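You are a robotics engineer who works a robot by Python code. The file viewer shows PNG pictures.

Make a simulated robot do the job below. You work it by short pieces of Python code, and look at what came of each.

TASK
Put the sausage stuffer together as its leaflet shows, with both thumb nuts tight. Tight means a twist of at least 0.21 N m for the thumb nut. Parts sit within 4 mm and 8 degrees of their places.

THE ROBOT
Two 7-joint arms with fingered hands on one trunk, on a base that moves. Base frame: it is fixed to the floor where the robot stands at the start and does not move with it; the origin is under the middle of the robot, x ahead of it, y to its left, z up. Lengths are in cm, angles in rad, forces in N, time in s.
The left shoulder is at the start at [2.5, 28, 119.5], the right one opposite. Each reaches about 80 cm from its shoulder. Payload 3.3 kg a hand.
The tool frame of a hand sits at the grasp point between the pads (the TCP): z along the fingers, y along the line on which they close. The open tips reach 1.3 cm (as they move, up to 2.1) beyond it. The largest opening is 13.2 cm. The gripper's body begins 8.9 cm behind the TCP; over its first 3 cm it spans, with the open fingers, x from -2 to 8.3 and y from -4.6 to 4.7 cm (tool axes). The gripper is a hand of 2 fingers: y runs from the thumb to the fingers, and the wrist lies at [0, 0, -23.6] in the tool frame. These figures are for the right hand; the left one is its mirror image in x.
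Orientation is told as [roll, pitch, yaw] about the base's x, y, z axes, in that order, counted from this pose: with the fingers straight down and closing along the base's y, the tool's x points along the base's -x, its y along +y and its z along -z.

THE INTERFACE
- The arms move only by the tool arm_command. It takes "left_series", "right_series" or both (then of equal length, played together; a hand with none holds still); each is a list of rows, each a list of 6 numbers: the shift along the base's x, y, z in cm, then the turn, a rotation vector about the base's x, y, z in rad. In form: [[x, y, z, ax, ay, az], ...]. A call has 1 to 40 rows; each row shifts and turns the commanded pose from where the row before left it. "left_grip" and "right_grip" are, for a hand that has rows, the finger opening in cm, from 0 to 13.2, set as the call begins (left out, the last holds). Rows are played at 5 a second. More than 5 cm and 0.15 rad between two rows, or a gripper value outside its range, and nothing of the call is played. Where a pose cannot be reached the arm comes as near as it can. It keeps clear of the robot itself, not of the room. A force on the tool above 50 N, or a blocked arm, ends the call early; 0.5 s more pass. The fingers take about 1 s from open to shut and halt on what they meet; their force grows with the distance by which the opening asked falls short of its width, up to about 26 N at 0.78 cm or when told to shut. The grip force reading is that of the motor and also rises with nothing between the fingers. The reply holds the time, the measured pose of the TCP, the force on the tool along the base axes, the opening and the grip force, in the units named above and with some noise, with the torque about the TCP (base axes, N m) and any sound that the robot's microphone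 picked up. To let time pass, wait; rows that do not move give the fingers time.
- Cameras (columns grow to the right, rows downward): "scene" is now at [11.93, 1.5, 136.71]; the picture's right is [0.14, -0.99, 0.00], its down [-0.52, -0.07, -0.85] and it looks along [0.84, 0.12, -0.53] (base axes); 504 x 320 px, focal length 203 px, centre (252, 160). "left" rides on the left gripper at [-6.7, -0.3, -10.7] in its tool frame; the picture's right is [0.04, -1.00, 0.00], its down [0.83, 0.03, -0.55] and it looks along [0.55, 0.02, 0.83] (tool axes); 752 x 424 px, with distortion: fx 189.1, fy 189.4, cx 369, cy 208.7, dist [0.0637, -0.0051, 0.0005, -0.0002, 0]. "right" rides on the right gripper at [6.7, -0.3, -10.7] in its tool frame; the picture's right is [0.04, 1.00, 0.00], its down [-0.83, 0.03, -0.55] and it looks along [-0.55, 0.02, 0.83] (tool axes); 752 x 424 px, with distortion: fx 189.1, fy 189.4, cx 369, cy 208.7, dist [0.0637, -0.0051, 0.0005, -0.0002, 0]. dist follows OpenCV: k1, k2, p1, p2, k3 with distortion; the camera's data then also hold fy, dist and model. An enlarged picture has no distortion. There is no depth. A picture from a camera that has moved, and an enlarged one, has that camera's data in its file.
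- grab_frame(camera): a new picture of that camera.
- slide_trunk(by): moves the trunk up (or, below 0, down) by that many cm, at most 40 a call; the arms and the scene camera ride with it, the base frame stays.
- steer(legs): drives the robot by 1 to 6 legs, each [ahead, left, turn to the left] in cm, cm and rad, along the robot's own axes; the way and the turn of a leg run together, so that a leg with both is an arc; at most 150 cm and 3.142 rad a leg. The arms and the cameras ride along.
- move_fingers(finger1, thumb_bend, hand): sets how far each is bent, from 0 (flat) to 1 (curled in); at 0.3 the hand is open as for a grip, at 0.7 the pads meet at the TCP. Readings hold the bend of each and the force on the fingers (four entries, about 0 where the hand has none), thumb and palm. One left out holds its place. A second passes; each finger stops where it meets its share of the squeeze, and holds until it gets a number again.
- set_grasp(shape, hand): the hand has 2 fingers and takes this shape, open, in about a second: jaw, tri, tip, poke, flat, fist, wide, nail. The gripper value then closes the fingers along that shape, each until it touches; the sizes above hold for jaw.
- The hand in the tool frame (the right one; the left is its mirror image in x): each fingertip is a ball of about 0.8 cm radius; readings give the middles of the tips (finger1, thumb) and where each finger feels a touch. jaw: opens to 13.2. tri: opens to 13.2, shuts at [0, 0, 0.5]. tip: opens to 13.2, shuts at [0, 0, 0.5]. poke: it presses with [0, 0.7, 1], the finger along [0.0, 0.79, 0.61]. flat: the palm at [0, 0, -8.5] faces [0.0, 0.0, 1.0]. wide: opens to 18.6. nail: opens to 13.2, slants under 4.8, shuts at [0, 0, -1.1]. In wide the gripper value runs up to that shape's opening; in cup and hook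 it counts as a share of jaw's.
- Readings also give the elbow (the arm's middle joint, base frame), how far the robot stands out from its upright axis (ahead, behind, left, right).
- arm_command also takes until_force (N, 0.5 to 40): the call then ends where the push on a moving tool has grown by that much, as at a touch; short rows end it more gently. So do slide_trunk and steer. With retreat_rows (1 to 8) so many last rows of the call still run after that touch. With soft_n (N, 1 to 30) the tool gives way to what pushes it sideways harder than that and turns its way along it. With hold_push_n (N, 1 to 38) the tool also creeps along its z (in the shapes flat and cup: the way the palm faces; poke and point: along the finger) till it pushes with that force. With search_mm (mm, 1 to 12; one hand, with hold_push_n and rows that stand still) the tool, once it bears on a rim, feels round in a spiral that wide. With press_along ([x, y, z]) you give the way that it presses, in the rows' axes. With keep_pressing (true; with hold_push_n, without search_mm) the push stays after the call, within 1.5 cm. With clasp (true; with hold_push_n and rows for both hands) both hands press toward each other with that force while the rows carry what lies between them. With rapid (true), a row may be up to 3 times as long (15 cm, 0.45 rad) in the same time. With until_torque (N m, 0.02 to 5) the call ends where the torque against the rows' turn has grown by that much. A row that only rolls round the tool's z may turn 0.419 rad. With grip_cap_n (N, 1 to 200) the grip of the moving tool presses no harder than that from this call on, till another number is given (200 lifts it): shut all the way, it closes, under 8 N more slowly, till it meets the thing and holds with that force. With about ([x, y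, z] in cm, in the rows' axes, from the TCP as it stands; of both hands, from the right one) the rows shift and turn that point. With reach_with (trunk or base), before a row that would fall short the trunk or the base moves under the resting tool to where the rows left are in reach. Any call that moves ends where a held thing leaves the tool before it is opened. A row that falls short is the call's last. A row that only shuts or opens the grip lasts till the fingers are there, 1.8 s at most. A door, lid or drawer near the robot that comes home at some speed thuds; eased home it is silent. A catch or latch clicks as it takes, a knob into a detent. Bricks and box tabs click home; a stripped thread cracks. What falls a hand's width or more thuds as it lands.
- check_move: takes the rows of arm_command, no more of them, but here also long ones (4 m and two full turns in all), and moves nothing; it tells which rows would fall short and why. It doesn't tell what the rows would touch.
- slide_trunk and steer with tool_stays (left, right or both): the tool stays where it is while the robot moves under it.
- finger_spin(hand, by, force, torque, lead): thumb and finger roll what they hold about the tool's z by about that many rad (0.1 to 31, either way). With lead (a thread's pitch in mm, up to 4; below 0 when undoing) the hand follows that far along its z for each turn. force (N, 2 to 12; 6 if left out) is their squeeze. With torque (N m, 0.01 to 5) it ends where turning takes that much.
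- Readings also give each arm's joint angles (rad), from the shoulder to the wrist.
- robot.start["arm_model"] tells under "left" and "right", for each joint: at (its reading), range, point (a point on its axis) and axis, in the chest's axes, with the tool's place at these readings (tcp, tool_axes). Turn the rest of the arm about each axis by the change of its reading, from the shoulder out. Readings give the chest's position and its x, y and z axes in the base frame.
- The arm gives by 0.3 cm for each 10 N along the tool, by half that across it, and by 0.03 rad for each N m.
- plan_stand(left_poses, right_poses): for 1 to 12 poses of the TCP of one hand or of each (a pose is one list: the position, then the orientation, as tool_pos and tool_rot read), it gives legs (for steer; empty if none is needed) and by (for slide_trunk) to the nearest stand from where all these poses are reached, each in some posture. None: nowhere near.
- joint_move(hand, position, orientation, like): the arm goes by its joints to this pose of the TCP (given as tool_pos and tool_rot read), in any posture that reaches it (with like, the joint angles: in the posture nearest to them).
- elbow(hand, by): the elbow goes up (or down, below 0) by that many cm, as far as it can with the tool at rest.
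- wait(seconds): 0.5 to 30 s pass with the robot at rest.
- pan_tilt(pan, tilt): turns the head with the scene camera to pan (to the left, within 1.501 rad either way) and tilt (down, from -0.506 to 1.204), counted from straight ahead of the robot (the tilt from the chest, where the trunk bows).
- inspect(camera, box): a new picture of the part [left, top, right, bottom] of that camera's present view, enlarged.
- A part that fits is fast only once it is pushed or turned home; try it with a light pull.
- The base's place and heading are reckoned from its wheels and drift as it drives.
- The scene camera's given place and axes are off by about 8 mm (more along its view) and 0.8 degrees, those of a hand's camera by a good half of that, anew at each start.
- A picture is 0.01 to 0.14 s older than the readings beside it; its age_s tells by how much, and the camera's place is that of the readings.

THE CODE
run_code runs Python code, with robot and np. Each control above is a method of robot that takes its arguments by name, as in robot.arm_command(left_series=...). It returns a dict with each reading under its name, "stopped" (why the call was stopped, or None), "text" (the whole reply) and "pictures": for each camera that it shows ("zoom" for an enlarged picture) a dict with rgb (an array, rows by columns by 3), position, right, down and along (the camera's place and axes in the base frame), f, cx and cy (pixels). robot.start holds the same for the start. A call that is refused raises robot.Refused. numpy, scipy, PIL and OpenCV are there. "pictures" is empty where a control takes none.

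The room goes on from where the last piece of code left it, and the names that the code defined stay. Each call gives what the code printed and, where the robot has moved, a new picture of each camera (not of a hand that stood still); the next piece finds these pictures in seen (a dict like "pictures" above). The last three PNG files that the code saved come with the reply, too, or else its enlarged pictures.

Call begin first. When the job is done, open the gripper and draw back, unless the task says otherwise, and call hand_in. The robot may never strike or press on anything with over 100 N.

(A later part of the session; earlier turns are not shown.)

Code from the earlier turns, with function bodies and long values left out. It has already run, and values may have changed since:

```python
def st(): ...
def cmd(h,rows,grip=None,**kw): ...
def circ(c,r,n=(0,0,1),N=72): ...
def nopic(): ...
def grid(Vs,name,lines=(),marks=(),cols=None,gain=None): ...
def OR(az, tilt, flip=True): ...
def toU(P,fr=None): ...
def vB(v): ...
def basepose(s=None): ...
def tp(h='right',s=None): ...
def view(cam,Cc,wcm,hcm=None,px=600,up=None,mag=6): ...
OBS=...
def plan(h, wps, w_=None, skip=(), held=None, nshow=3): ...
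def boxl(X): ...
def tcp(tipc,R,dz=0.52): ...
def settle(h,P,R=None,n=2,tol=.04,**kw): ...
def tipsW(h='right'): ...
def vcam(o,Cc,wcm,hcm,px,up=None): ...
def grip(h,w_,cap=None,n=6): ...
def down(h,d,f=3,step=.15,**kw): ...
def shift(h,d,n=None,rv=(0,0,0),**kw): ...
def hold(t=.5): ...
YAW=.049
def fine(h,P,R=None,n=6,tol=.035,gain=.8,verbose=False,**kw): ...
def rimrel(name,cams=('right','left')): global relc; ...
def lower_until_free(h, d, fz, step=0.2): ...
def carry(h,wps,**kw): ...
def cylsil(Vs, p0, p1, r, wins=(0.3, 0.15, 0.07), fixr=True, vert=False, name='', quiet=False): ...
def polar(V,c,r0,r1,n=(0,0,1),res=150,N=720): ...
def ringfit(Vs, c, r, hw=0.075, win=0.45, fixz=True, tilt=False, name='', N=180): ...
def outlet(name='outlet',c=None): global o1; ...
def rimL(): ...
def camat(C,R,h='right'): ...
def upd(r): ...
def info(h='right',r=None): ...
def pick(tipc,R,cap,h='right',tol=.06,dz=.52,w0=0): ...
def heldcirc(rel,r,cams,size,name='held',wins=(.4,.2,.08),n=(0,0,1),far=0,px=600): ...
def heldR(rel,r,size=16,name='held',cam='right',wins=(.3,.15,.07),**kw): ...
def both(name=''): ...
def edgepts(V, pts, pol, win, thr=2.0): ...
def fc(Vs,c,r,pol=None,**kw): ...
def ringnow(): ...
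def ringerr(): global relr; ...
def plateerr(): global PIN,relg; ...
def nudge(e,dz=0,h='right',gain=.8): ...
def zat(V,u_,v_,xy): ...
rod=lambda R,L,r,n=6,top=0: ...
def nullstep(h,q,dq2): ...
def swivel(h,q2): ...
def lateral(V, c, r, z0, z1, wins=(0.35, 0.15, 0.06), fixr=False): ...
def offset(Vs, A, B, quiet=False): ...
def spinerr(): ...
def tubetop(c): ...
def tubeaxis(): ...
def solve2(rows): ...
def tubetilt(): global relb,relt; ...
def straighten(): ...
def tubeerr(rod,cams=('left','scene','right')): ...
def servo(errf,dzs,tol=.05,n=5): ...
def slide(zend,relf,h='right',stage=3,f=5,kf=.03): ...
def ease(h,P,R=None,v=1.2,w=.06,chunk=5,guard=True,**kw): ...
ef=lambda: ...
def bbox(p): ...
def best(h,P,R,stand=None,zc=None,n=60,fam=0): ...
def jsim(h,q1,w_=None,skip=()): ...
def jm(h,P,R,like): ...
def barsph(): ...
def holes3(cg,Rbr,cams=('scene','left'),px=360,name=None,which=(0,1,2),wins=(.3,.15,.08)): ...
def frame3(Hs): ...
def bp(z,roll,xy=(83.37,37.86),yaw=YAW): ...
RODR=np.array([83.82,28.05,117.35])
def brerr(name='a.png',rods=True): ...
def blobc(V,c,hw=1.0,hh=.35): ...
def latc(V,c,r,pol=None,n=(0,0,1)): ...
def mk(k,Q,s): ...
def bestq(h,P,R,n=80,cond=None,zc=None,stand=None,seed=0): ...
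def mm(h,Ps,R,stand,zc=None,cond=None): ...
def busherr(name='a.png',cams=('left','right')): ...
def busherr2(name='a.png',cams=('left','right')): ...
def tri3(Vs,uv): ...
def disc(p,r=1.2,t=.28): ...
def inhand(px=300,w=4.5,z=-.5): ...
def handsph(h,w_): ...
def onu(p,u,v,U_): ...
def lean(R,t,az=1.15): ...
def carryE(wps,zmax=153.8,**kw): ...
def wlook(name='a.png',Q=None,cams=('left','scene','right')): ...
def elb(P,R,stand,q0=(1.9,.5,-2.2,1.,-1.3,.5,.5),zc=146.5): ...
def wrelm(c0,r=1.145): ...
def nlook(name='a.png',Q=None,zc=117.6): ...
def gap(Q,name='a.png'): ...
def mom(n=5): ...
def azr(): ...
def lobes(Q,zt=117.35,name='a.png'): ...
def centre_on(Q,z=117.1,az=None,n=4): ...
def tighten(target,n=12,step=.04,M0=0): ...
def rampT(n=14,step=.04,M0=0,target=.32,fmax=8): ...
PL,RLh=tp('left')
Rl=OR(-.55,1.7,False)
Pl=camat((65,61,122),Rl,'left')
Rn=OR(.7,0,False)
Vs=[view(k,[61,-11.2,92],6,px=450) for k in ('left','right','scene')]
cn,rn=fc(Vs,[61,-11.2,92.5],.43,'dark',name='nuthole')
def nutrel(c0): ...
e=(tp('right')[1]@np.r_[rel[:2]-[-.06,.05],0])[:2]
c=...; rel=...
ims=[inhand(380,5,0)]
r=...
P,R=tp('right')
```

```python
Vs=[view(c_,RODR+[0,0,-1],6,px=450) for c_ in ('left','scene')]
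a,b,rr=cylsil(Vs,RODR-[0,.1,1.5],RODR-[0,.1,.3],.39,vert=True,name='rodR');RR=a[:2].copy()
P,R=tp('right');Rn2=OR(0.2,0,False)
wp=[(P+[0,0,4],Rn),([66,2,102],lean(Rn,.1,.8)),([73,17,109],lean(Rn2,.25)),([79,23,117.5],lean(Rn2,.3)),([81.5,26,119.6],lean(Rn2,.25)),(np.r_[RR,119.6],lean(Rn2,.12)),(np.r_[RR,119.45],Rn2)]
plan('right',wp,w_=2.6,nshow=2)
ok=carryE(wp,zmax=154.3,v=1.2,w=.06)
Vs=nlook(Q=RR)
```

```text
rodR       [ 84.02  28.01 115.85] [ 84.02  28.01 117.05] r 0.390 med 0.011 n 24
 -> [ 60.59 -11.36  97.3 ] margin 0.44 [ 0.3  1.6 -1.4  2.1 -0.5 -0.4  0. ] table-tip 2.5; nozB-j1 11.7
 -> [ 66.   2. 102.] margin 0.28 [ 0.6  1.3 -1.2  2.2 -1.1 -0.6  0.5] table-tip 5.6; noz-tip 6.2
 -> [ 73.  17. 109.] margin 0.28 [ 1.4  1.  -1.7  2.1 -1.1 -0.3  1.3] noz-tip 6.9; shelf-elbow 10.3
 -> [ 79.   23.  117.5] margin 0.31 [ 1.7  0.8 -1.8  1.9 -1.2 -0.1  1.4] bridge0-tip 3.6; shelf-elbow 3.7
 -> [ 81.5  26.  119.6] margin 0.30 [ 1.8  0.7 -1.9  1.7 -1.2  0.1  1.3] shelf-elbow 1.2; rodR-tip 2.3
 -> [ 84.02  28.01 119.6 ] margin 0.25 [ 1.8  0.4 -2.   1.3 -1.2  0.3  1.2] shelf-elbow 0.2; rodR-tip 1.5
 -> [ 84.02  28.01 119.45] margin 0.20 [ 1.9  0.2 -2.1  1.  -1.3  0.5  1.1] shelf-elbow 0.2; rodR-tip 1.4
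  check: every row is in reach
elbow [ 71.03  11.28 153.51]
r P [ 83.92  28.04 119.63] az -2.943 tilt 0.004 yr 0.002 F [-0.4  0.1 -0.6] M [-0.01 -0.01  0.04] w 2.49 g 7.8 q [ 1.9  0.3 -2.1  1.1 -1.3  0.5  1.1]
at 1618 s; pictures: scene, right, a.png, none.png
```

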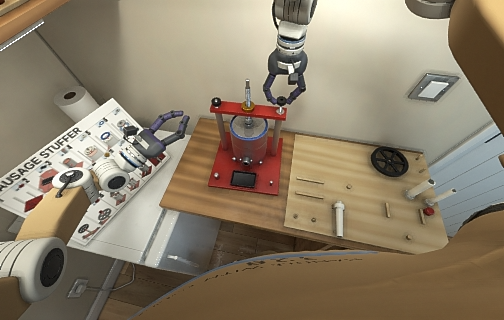

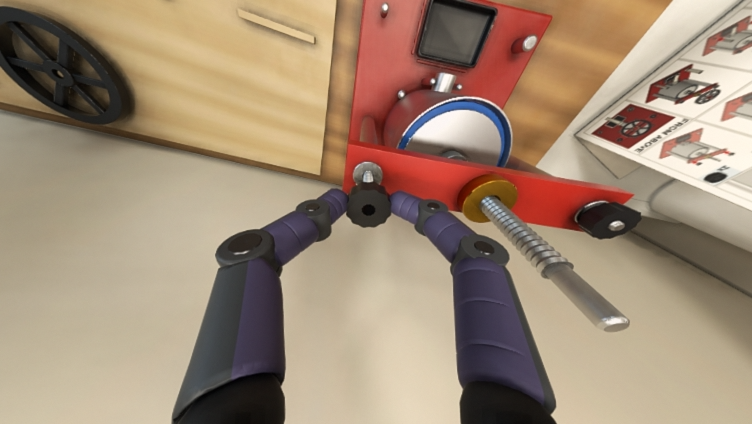

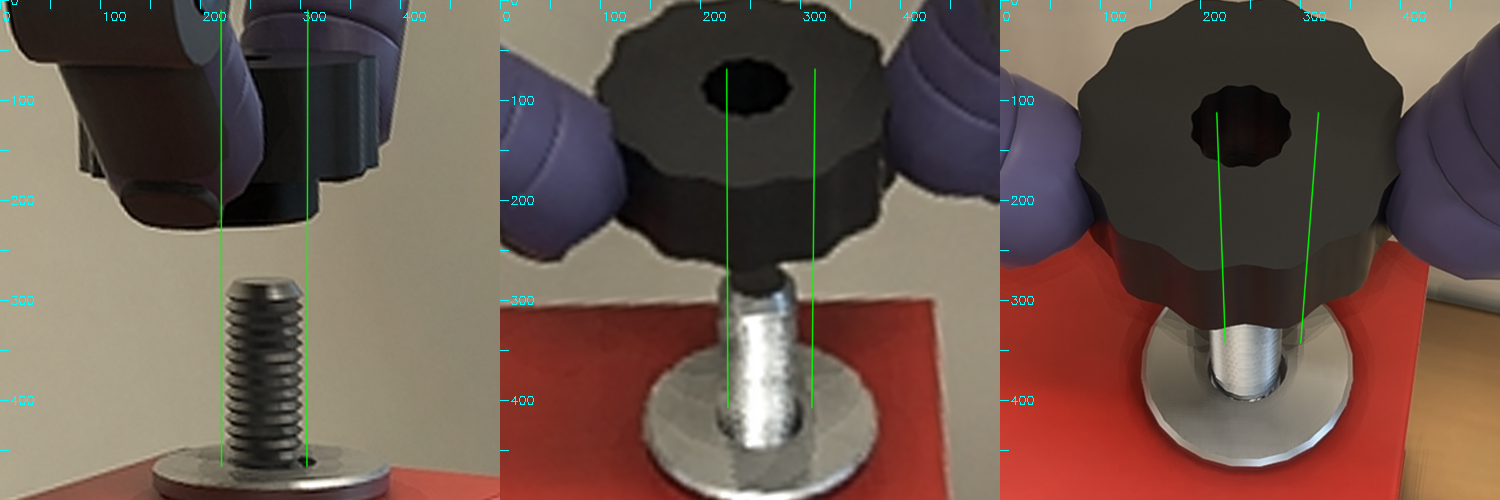

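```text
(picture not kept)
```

```python
nudge([-.28,-.09],-.2,gain=1);info();Vs=nlook(Q=RR)
```

```text
r P [ 83.78  27.89 119.29] az -2.943 tilt 0.004 yr 0.002 F [-0.3 -0.1  0. ] M [ 0.01 -0.01 -0.01] w 2.49 g 8.0 q [ 1.9  0.3 -2.1  1.1 -1.3  0.4  1.1]
at 1619 s; pictures: scene, a.png, none.png
```

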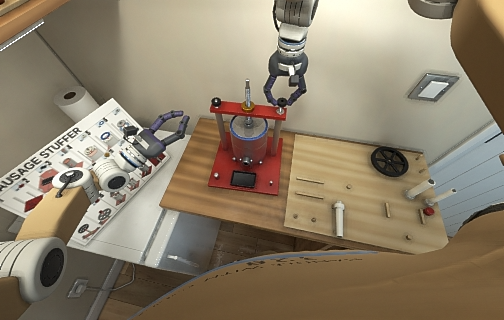

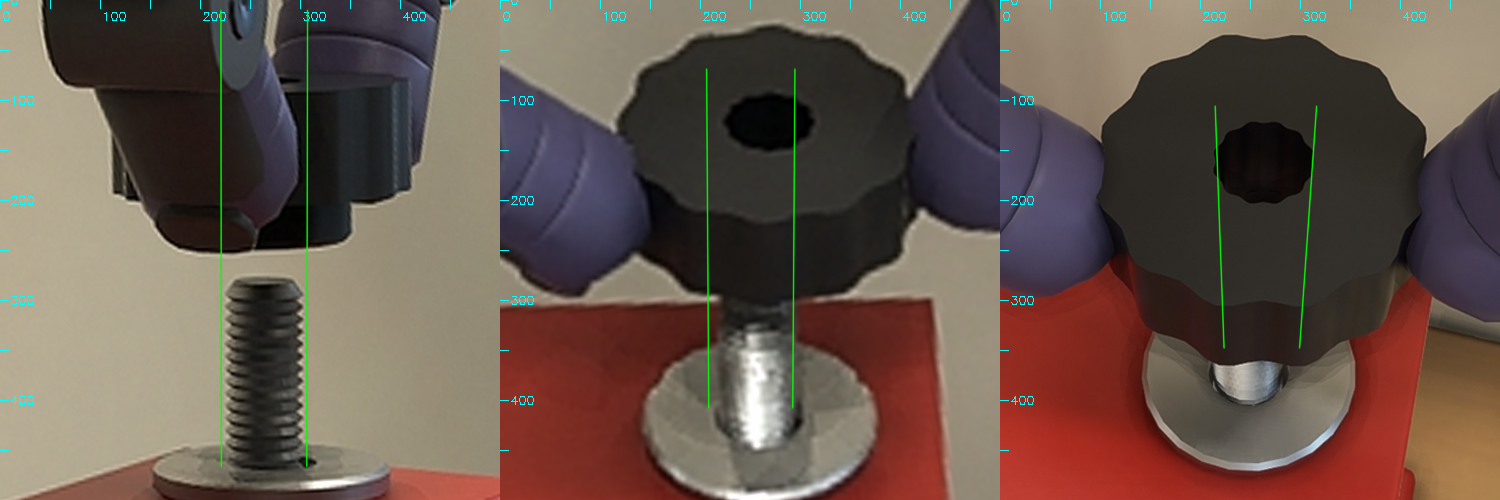

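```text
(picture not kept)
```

```python
nudge([-.05,.07],-.12,gain=1);info();Vs=nlook(Q=RR)
```

```text
r P [ 83.71  28.01 119.11] az -2.943 tilt 0.004 yr 0.002 F [ 0.1  0.5 -0.5] M [-0.02 -0.01  0.  ] w 2.49 g 7.9 q [ 1.9  0.3 -2.1  1.1 -1.3  0.4  1.2]
at 1620 s; pictures: scene, a.png, none.png
```

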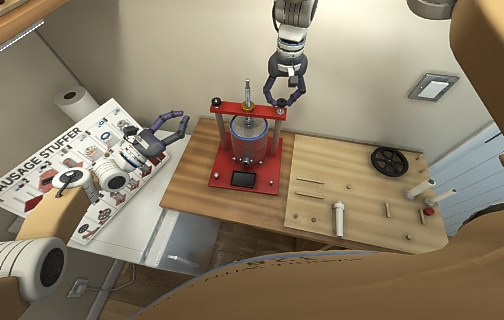

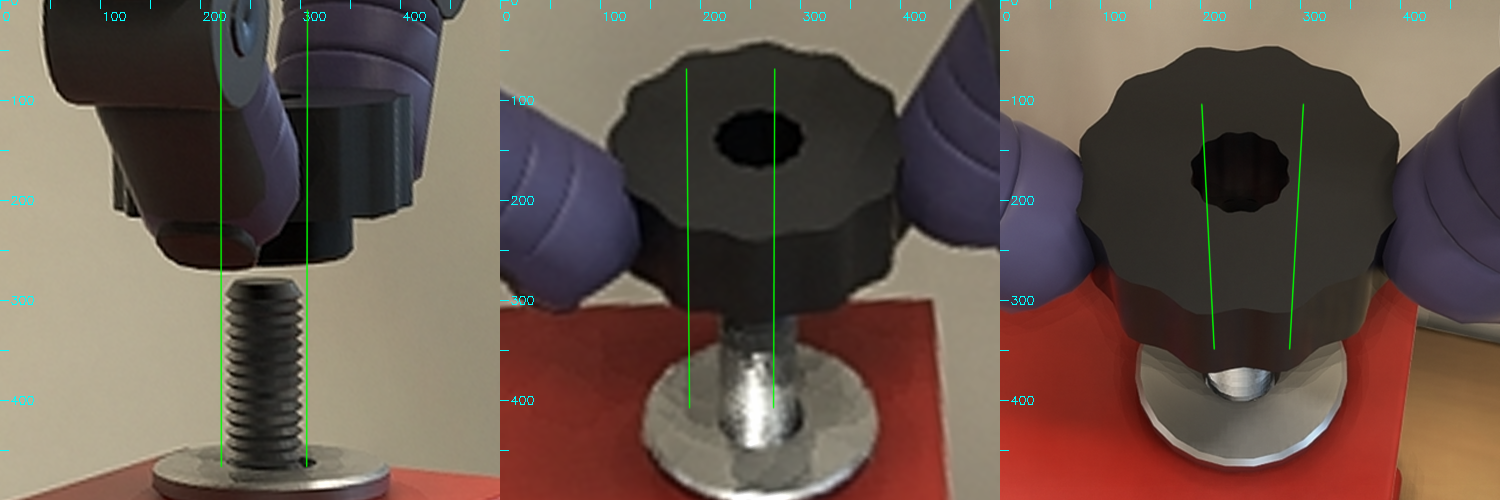

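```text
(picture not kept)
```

```python
r=cmd('right',[np.r_[vB([0,0,-.07]),0,0,0]]*26,until_force=2.5);hold(.5);info();Vs=nlook(Q=RR,zc=116.8)
```

```text
>> t=1624.9 stopped in row 24 (right hand): the force on the tool changed by as much as was asked; the commanded pose now lies on the row's line, as far along as the tool got
r P [ 83.7   28.02 117.7 ] az -2.943 tilt 0.001 yr 0.000 F [-0.8 -2.6 -0.6] M [-0.04 -0.    0.01] w 2.43 g 7.7 q [ 1.8  0.3 -2.1  1.1 -1.3  0.4  1.2]
at 1625 s; pictures: scene, right, a.png, none.png
```

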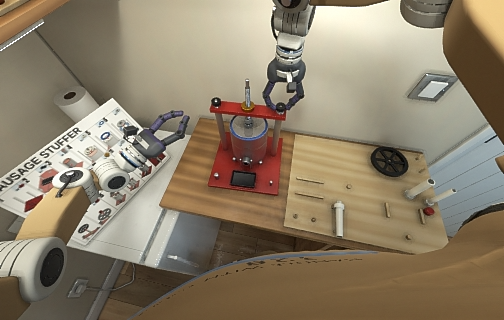

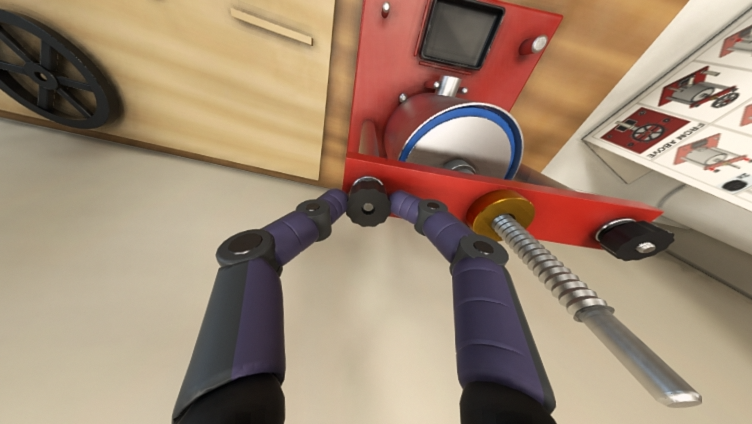

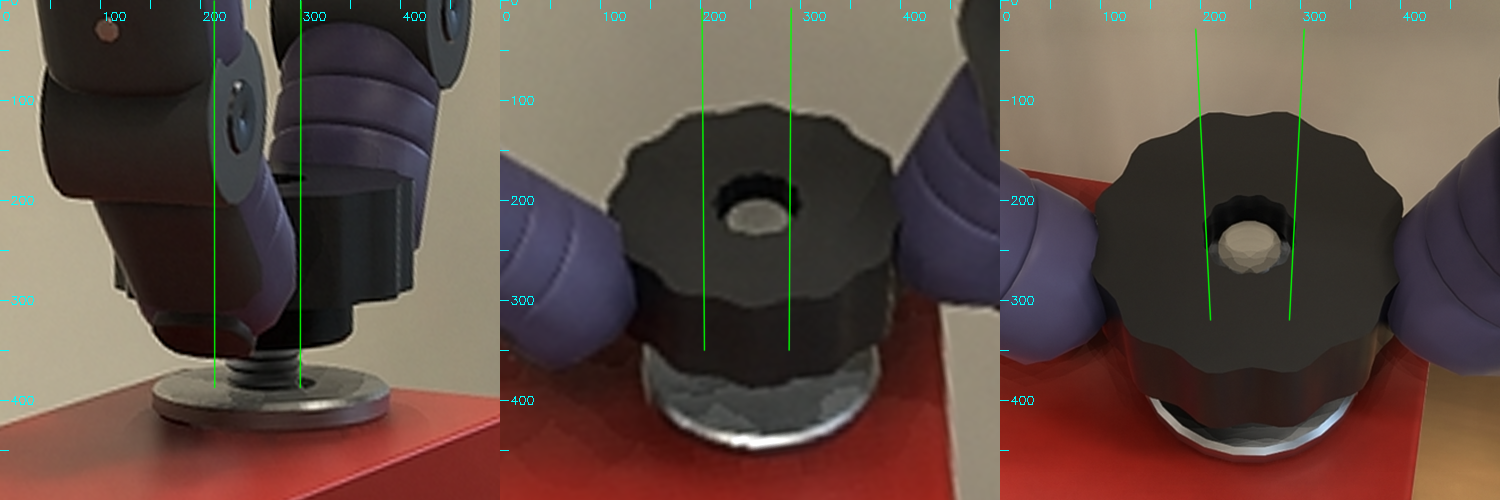

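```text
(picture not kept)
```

```python
cmd('right',[np.r_[vB([-.02,-.05,0]),0,0,0],[0]*6])
r=upd(robot.finger_spin(hand='right',by=6.3,force=6,torque=0.1,lead=1.25));info();gap(RR,'b.png')
```

```text
>> t=1652.4 fingers rolled: 6.301
  >> t=1652.4 strokes: 4
r P [ 84.05  27.8  117.4 ] az -2.965 tilt 0.006 yr -0.002 F [ 0.2  0.1 -0.1] M [ 0.04 -0.03 -0.01] w 3.33 g 0.1 q [ 1.7  0.3 -1.9  1.  -1.4  0.3  1. ]
at 1652 s; pictures: scene, right, b.png, none.png
```

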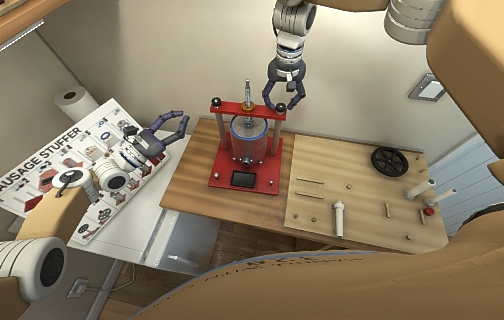

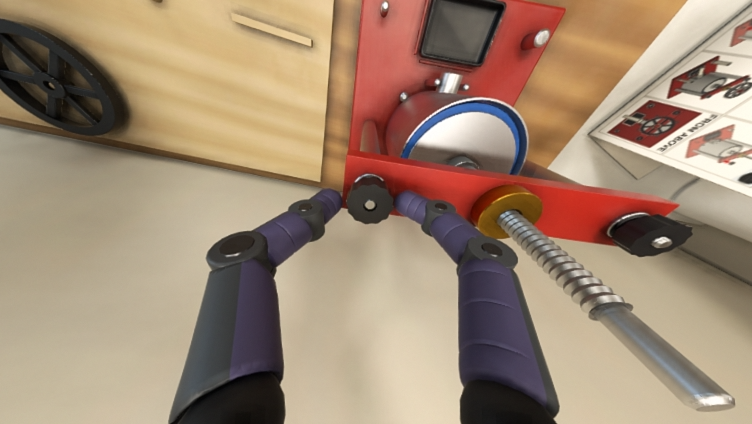

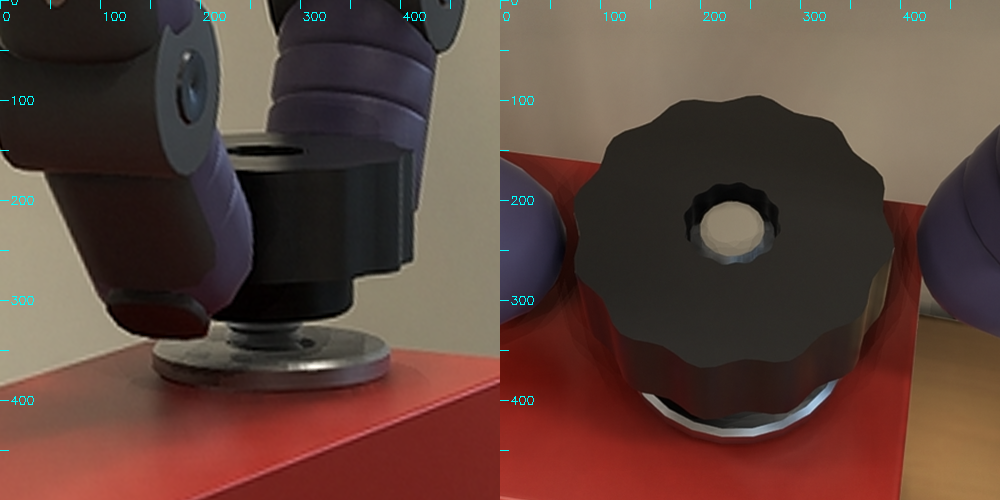

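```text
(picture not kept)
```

```python
r=upd(robot.finger_spin(hand='right',by=18,force=7,torque=0.12,lead=1.25));print(r['stopped']);info();print(toU(st()['right_elbow']));gap(RR)
```

```text
>> t=1719.5 fingers rolled: 17.994
  >> t=1719.5 strokes: 8
None
r P [ 83.8   27.99 117.22] az -2.137 tilt 0.010 yr 0.007 F [-0.4  0.2  0.1] M [-0.03 -0.04  0.02] w 3.37 g 0.1 q [ 1.8  0.2 -2.2  1.1 -1.2  0.5  0.4]
[ 71.09  11.64 152.51]
at 1720 s; pictures: scene, right, a.png, none.png
```

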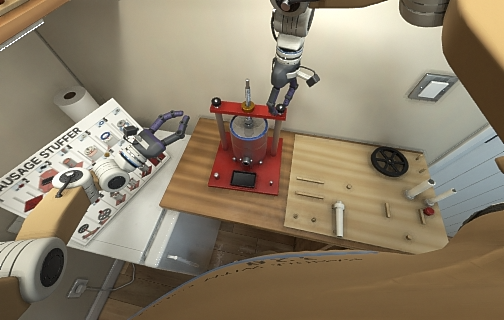

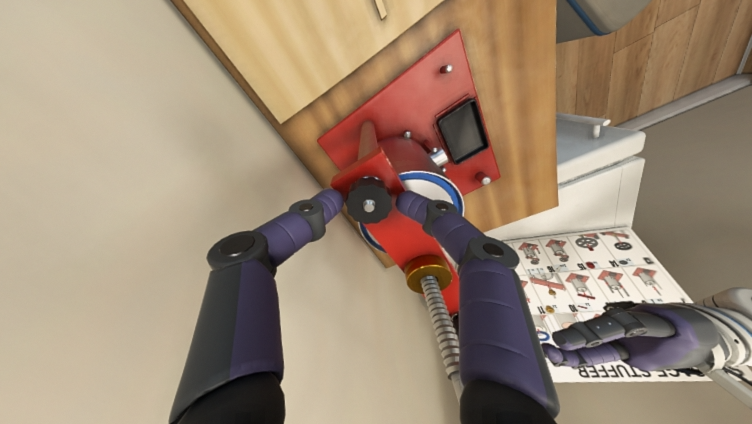

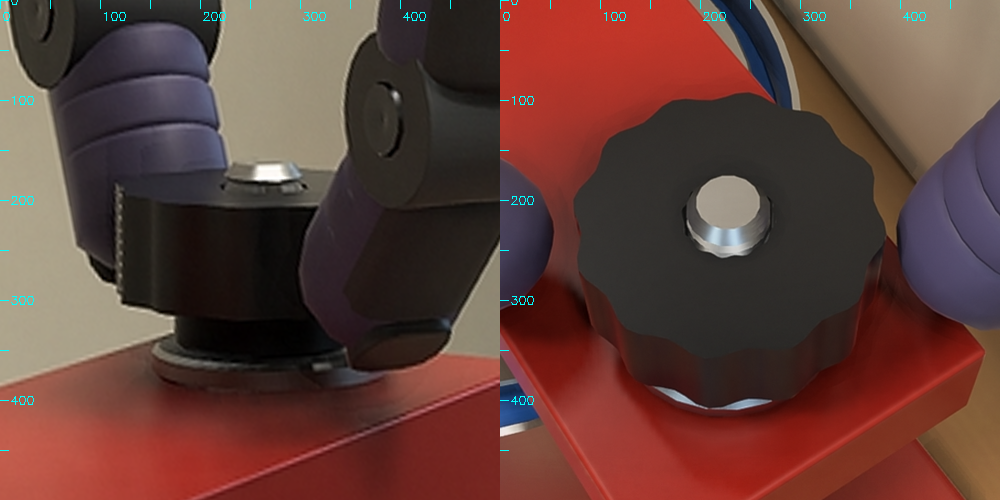

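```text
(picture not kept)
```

```python
def rampT(n=14,step=.04,M0=0,target=.32,fmax=8):
    hist=[]
    for i in range(n):
        k=int(np.ceil(step/.1));r=cmd('right',[[0,0,0,0,0,-step/k]]*k);M,F=mom(4);hist.append(M[2]-M0);print('az %.3f Mz %.3f F %s w %.2f'%(azr(),hist[-1],F.round(1),r['right_width']))
        if r['stopped'] or hist[-1]>target or hist[-1]<max(hist)-.08 or np.linalg.norm(F[:2])>fmax: break
    return hist
centre_on(np.array([83.85,27.95]),az=1.0,n=2)
M0=mom(8)[0][2];print('bias',M0)
r=grip('right',0,200,8);info()
h=rampT(8,.18,M0,.2,6)
grip('right',4.0,200,6)
```

```text
rel [ 0.03 -0.07 -0.26] z 117.09
rel [-0.02  0.03 -0.1 ] z 117.25
bias 0.004999999999999999
r P [ 83.82  27.8  117.08] az -2.142 tilt 0.006 yr -0.003 F [ 2.2 -1.3 -1.3] M [-0.02  0.02  0.04] w 2.54 g 26.1 q [ 1.8  0.3 -2.2  1.1 -1.2  0.4  0.4]
az 0.816 Mz 0.060 F [ 2.6 -1.1  0. ] w 2.53
az 0.637 Mz 0.065 F [ 1.9 -0.6 -3. ] w 2.53
az 0.461 Mz 0.023 F [-3.6 -0.3  0.1] w 2.53
az 0.283 Mz 0.117 F [-4.2 -0.1  0.1] w 2.53
az 0.108 Mz 0.125 F [-4.6  0.4  0.4] w 2.53
az -0.074 Mz 0.172 F [-5.3  0.9 -0.1] w 2.53
az -0.253 Mz 0.182 F [-4.6  2.9 -0.6] w 2.54
az -0.434 Mz 0.200 F [-6.4  2.3 -0.2] w 2.53
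at 1749 s; pictures: scene, right, none.png
```

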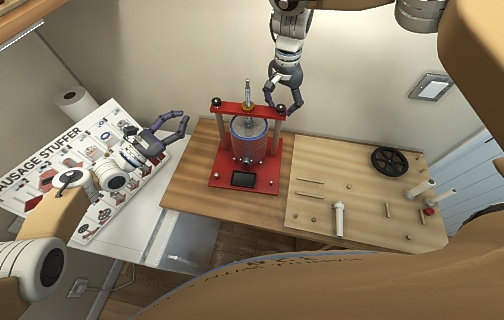

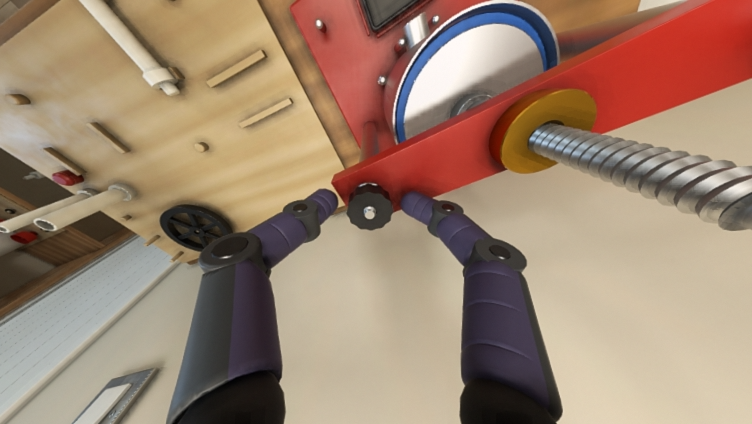

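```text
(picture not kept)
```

```python
cmd('right',[[0,0,0,0,0,.2618]]*4+[[0]*6])
centre_on(np.array([83.85,27.95]),n=3)
r=grip('right',0,200,8);info()
h=rampT(16,.08,M0,.305,7.5)
grip('right',4.0,200,6);gap(RR)
```

```text
rel [ 0.03  0.03 -0.27] z 117.08
rel [ 0.03  0.03 -0.26] z 117.09
rel [-0.16  0.13 -0.23] z 117.12
r P [ 83.57  27.85 117.08] az -2.534 tilt 0.009 yr -0.007 F [-2.7 -1.4  0.1] M [0.03 0.08 0.09] w 2.56 g 26.0 q [ 1.9  0.2 -2.3  1.2 -1.1  0.5  0.8]
az 0.527 Mz 0.058 F [-0.8  0.3 -0.4] w 2.59
az 0.448 Mz 0.217 F [-0.6 -1.4  0. ] w 2.59
az 0.376 Mz 0.230 F [-0.5 -1.4  0.3] w 2.59
az 0.296 Mz 0.217 F [-0.4 -1.2  0.2] w 2.59
az 0.215 Mz 0.240 F [ 1.7 -1.2  0.1] w 2.59
az 0.131 Mz 0.265 F [ 2.4 -1.  -0.1] w 2.59
az 0.055 Mz 0.273 F [ 1.6 -1.1 -0.1] w 2.59
az -0.022 Mz 0.310 F [ 1.6  1.4 -1.1] w 2.59
at 1773 s; pictures: scene, right, a.png, none.png
```

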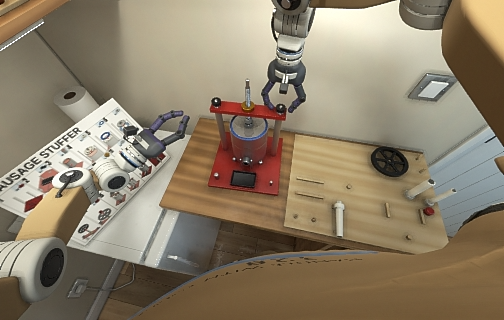

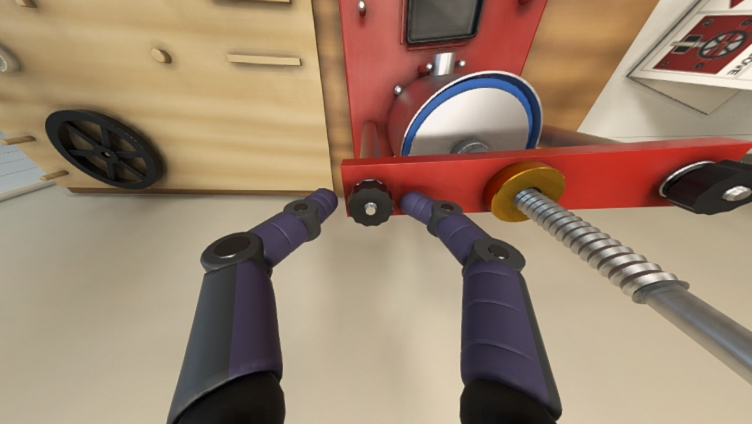

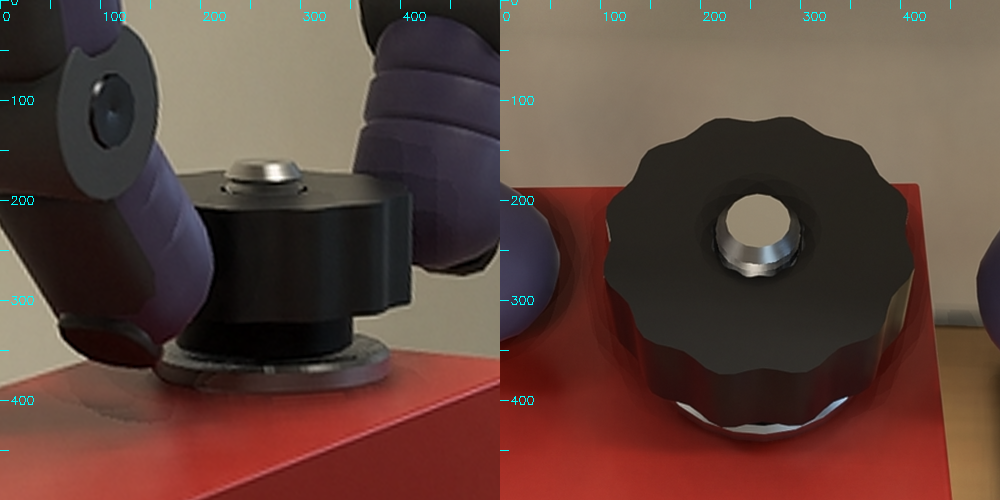

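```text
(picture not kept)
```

```python
r=grip('right',0,200,8);info()
h=rampT(6,.06,M0,.315,7)
grip('right',4.2,200,6);OBS['nutR']=(83.85,27.95,1.5,117.4)
shift('right',[0,0,1.7],n=3)
Rn2=OR(0,0,False)
ok=carryE([([82,26,119.2],lean(Rn2,.2)),([79,22,117.5],lean(Rn2,.3)),([76,12,112],lean(OR(.4,0,False),.4))],zmax=154.3,v=1.6,w=.07)
Vs=[view(k,[83.35,37.86,116],28,14,px=760) for k in ('scene','left')];grid(Vs,'a.png',cols=1);nopic()
```

```text
r P [ 83.72  27.78 117.13] az 3.109 tilt 0.001 yr -0.001 F [-1.5 -1.2  0.4] M [0.01 0.01 0.04] w 2.46 g 26.3 q [ 1.8  0.3 -2.1  1.1 -1.3  0.4  1.4]
az -0.095 Mz 0.048 F [-2.3 -0.3  0.6] w 2.46
az -0.148 Mz 0.087 F [-5.3 -0.1  0.1] w 2.43
az -0.214 Mz 0.133 F [-6.3  0.9 -0.3] w 2.40
az -0.267 Mz 0.188 F [-7.4  0.7  0. ] w 2.39
elbow [ 65.73 -17.21 146.57]
r P [ 75.97  11.99 112.03] az -2.707 tilt 0.402 yr 0.272 F [ 0.1 -1.  -0.1] M [-0.01 -0.03 -0.03] w 4.32 g 0.1 q [ 1.8  1.3 -2.1  2.2 -0.9 -0.2  0.9]
at 1796 s; pictures: scene, right, a.png, none.png
```

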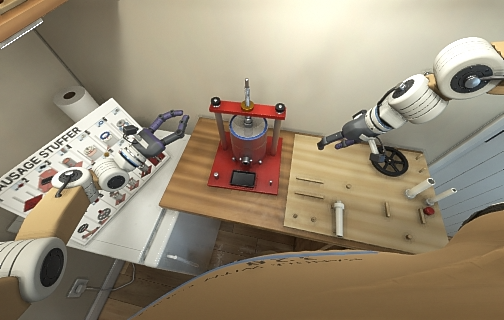

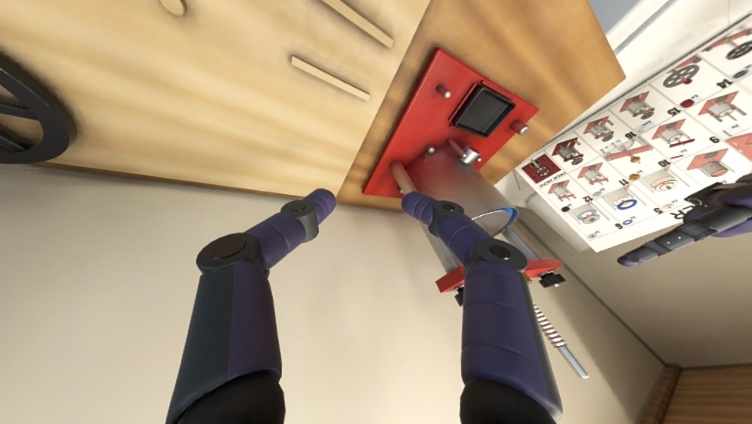

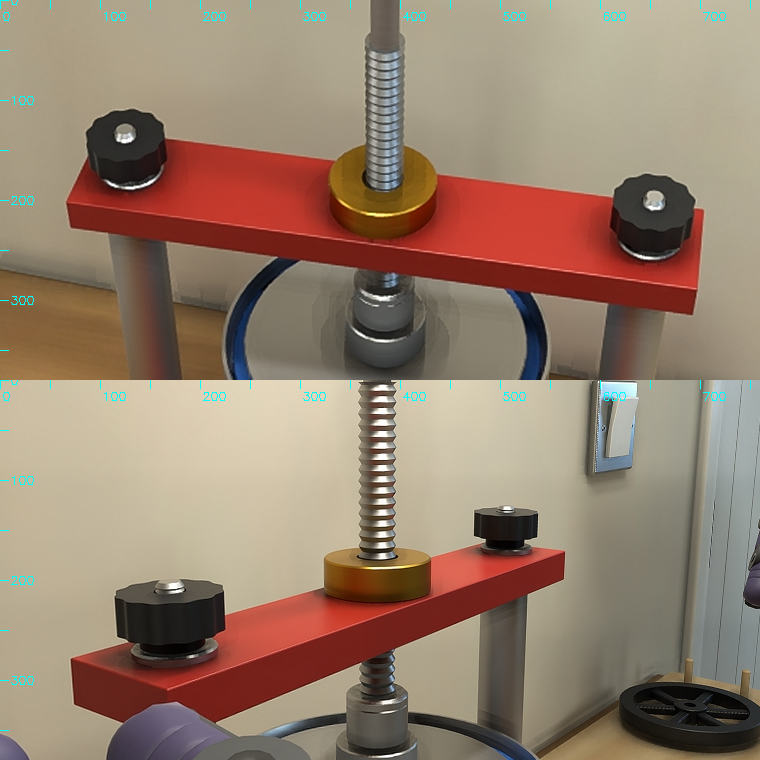

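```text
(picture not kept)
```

```python
upd(robot.set_grasp(shape='jaw',hand='right'));grip('right',6,200,3)
Rq=OR(.1,.45,False)
plan('right',[([84,-6,106],lean(OR(.2,0,False),.3,.6)),([90,-15,103],OR(0,.15,False))],nshow=3)
```

```text
-> [ 84.  -6. 106.] margin 0.37 [ 0.7  1.5 -1.1  1.7 -0.9 -0.1  0.4] shelf-elbow 10.9; wall-tip 11.3; wheel-tip 11.4
 -> [ 90. -15. 103.] margin 0.39 [ 1.   1.2 -1.4  0.9 -1.1 -0.   0.2] wall-wrist 4.7; wheel-tip 8.8; nozB-j2 10.7
  check: every row is in reach
at 1800 s; pictures: scene, right
```

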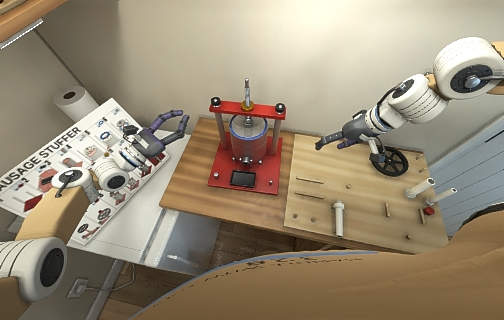

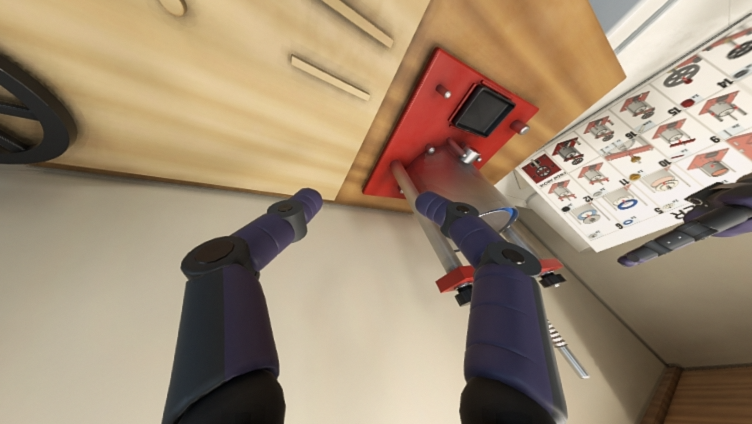

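```python
carry('right',[([84,-6,106],lean(OR(.2,0,False),.3,.6)),([88,-16,103],OR(0,.35,False))],v=2,guard=False)
Vs=[view(k,[89,-16.4,92.3],17,px=600) for k in ('right','left','scene')]
grid(Vs,'a.png');nopic()
```

```text
r P [ 88.02 -16.01 103.06] az 3.141 tilt 0.351 yr 0.002 F [ 1.4 -0.9  0.6] M [0.05 0.   0.  ] w 6.02 g 0.1 q [ 1.5  1.5 -2.2  1.4 -0.6 -0.1  0.5]
at 1810 s; pictures: scene, right, a.png, none.png
```

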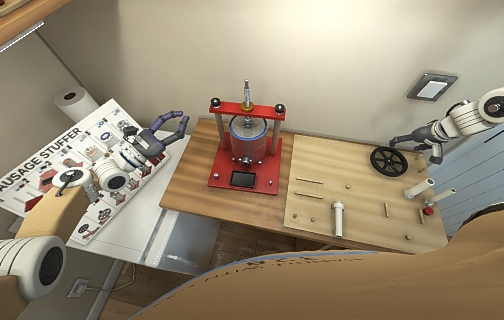

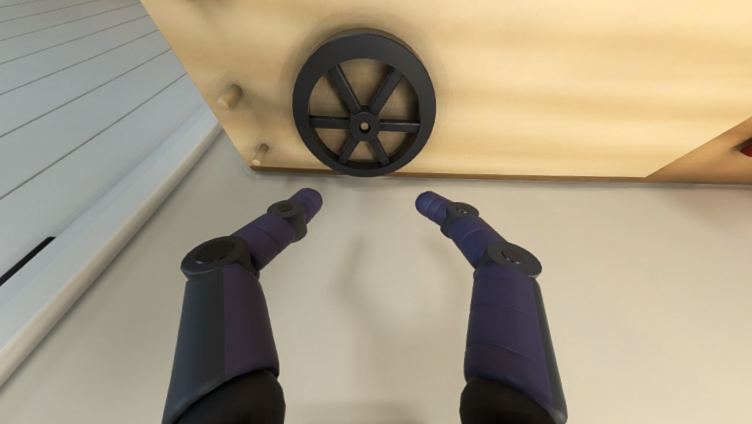

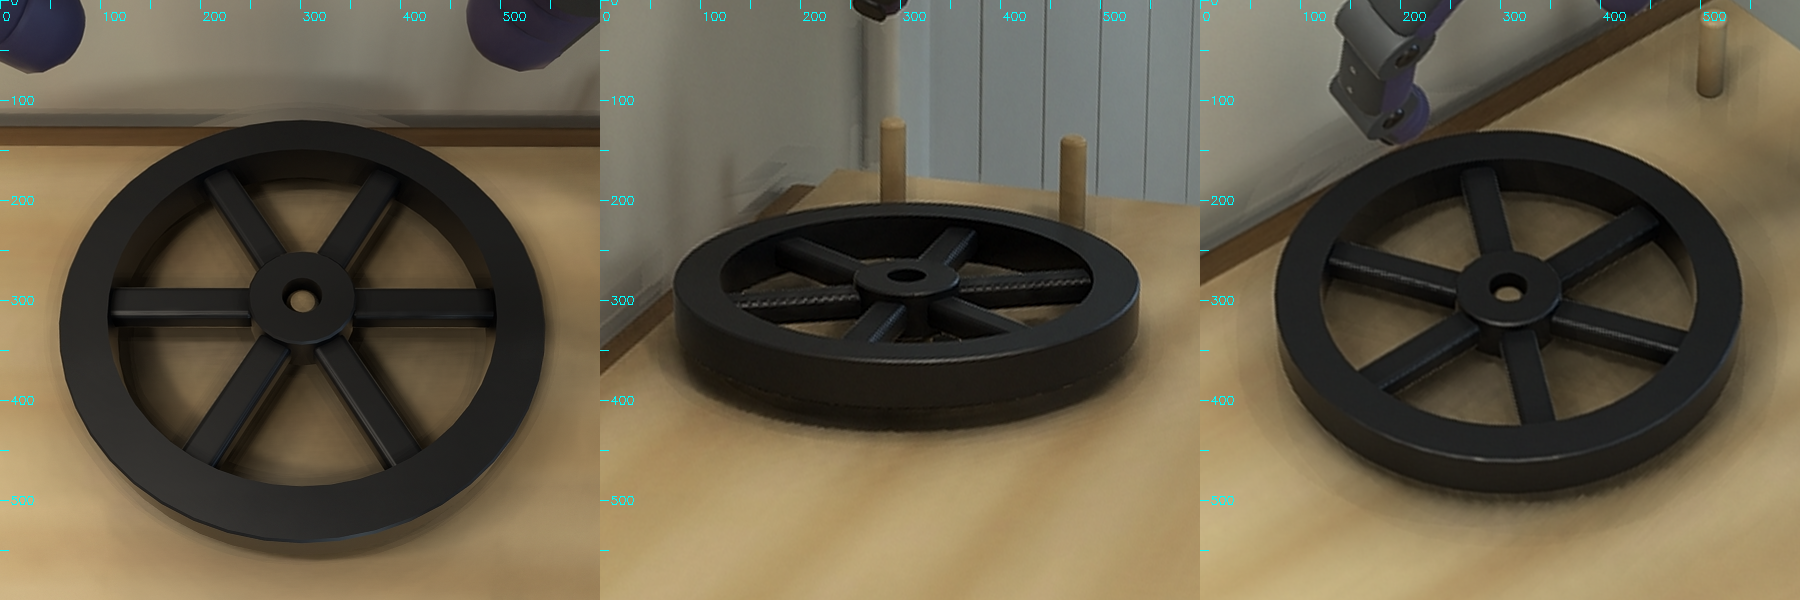

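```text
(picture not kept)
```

```python
ch,rh=fc(Vs,[89,-16.45,93.0],.56,None,name='hubhole')
cr,rr=fc(Vs,[89,-16.45,92.9],6.6,'dark',name='rim',far=1)
ci,ri=fc(Vs,[89,-16.45,92.9],5.3,None,name='rim in',far=-1)
grid(Vs,'a.png',lines=[circ(ch,rh),circ(cr,rr),circ(ci,ri)]);nopic()
r=upd(robot.set_grasp(shape='wide',hand='right'));r=grip('right',15.2,20,6);print(r['right_fingertips'],r['right_width'])
OBS['pegA']=(86.5,-29,.5,94.5);OBS['pegB']=(93,-29,.5,94.5)
Rk=OR(-.35,.8,False);g=tcp(np.r_[ch[:2],92.4],Rk)
Rt=OR(-.35+YAW+2*np.pi/3,.8,False)
plan('right',[(g+[-1,0,5],Rk),(g,Rk)],w_=15.2,skip=('wheel',),nshow=4)
```

```text
hubhole      [ 88.72 -16.46  93.03] r 0.540 med 0.008 n 204 
rim          [ 88.7  -16.45  93.01] r 6.536 med 0.006 n 123 
rim in       [ 88.74 -16.45  93.02] r 5.271 med 0.006 n 121 
[[0.08, 8.33, 0.0], [0.01, -8.49, -0.05]] 14.88
 -> [ 87.37 -16.33  97.76] margin 0.84 [ 0.2  1.3 -1.2  1.5  0.1 -0.8  0.5] nozB-prox 3.0; pegA-tip 4.5; wall-tip 5.6; table-tip 5.8
 -> [ 88.37 -16.33  92.76] margin 1.03 [ 0.1  1.1 -1.1  1.3  0.2 -0.7  0.4] table-tip 0.8; nozB-palm 2.9; pegA-tip 3.4; wall-tip 4.6
  check: every row is in reach
at 1813 s; pictures: scene, right, a.png, none.png
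```

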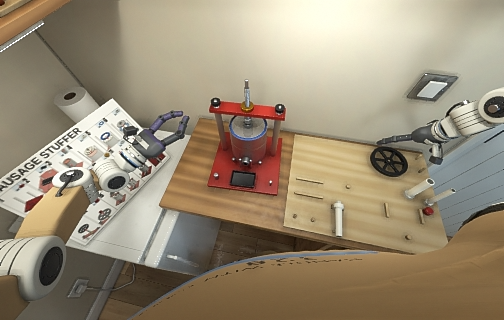

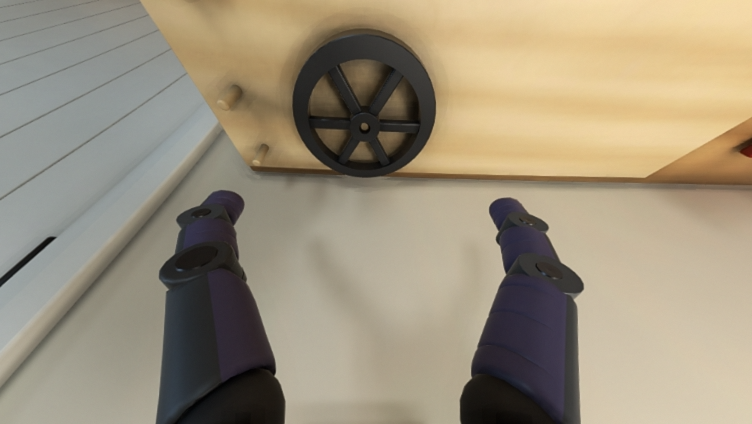

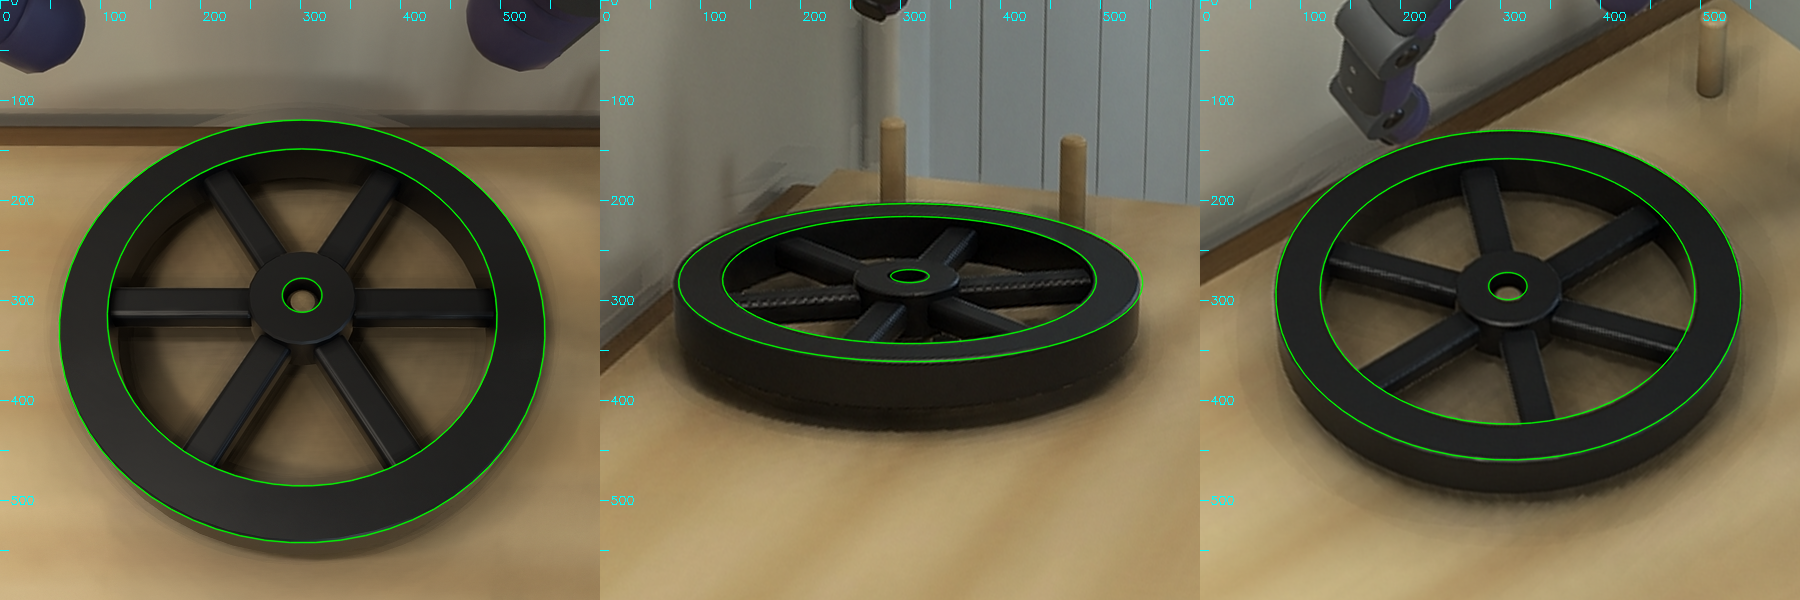

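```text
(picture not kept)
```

```python
r=grip('right',12.8,20,6);print(r['right_fingertips'],r['right_width']);dzw=np.mean([t[2] for t in r['right_fingertips']])
r=grip('right',14.8,20,6)
g=tcp(np.r_[ch[:2],92.42],Rk,dzw)
carry('right',[(g+[-.5,0,6],Rk),(g+[0,0,2.2],Rk)],v=1.2,guard=False,until_force=5)
fine('right',g+[0,0,1.6],Rk,n=2,tol=.06)
Vs=[view(k,[88.7,-16.4,92.8],20,px=600) for k in ('right','left','scene')]
ch2,rh=fc(Vs,ch,.54,None,name='hubhole');cr,rr=fc(Vs[:1],ch,6.536,'dark',name='rim',far=1,fixz=True)
grid(Vs,'a.png',lines=[circ(ch2,rh)],marks=list(tipsW()));nopic()
```

```text
[[0.01, 7.23, 0.49], [0.01, -7.32, 0.45]] 12.74
r P [ 88.36 -16.29  94.88] az 2.792 tilt 0.799 yr 0.003 F [ 0.1 -0.6 -0.3] M [-0.01  0.03  0.01] w 14.60 g 0.0 q [ 0.9  1.2 -2.2  1.4  0.2 -0.8  0.9]
hubhole      [ 88.85 -16.55  93.  ] r 0.542 med 0.001 n 219 
rim          [ 88.72 -16.5   93.03] r 6.491 med 0.001 n 64
at 1826 s; pictures: scene, right, a.png, none.png
```

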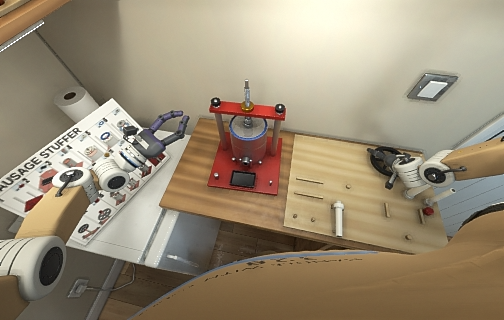

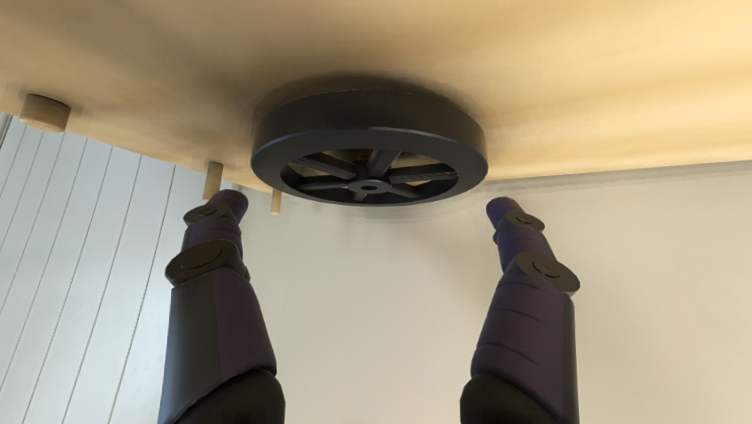

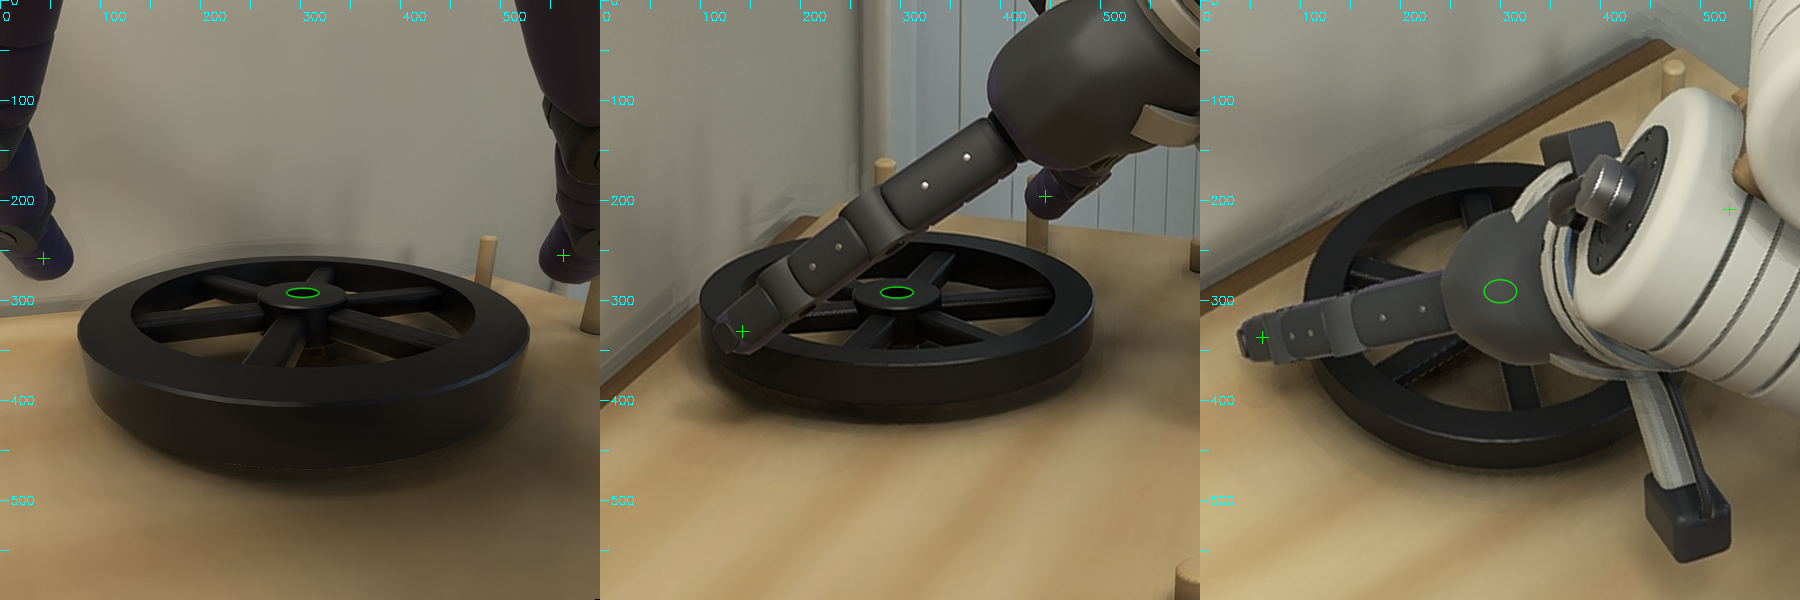

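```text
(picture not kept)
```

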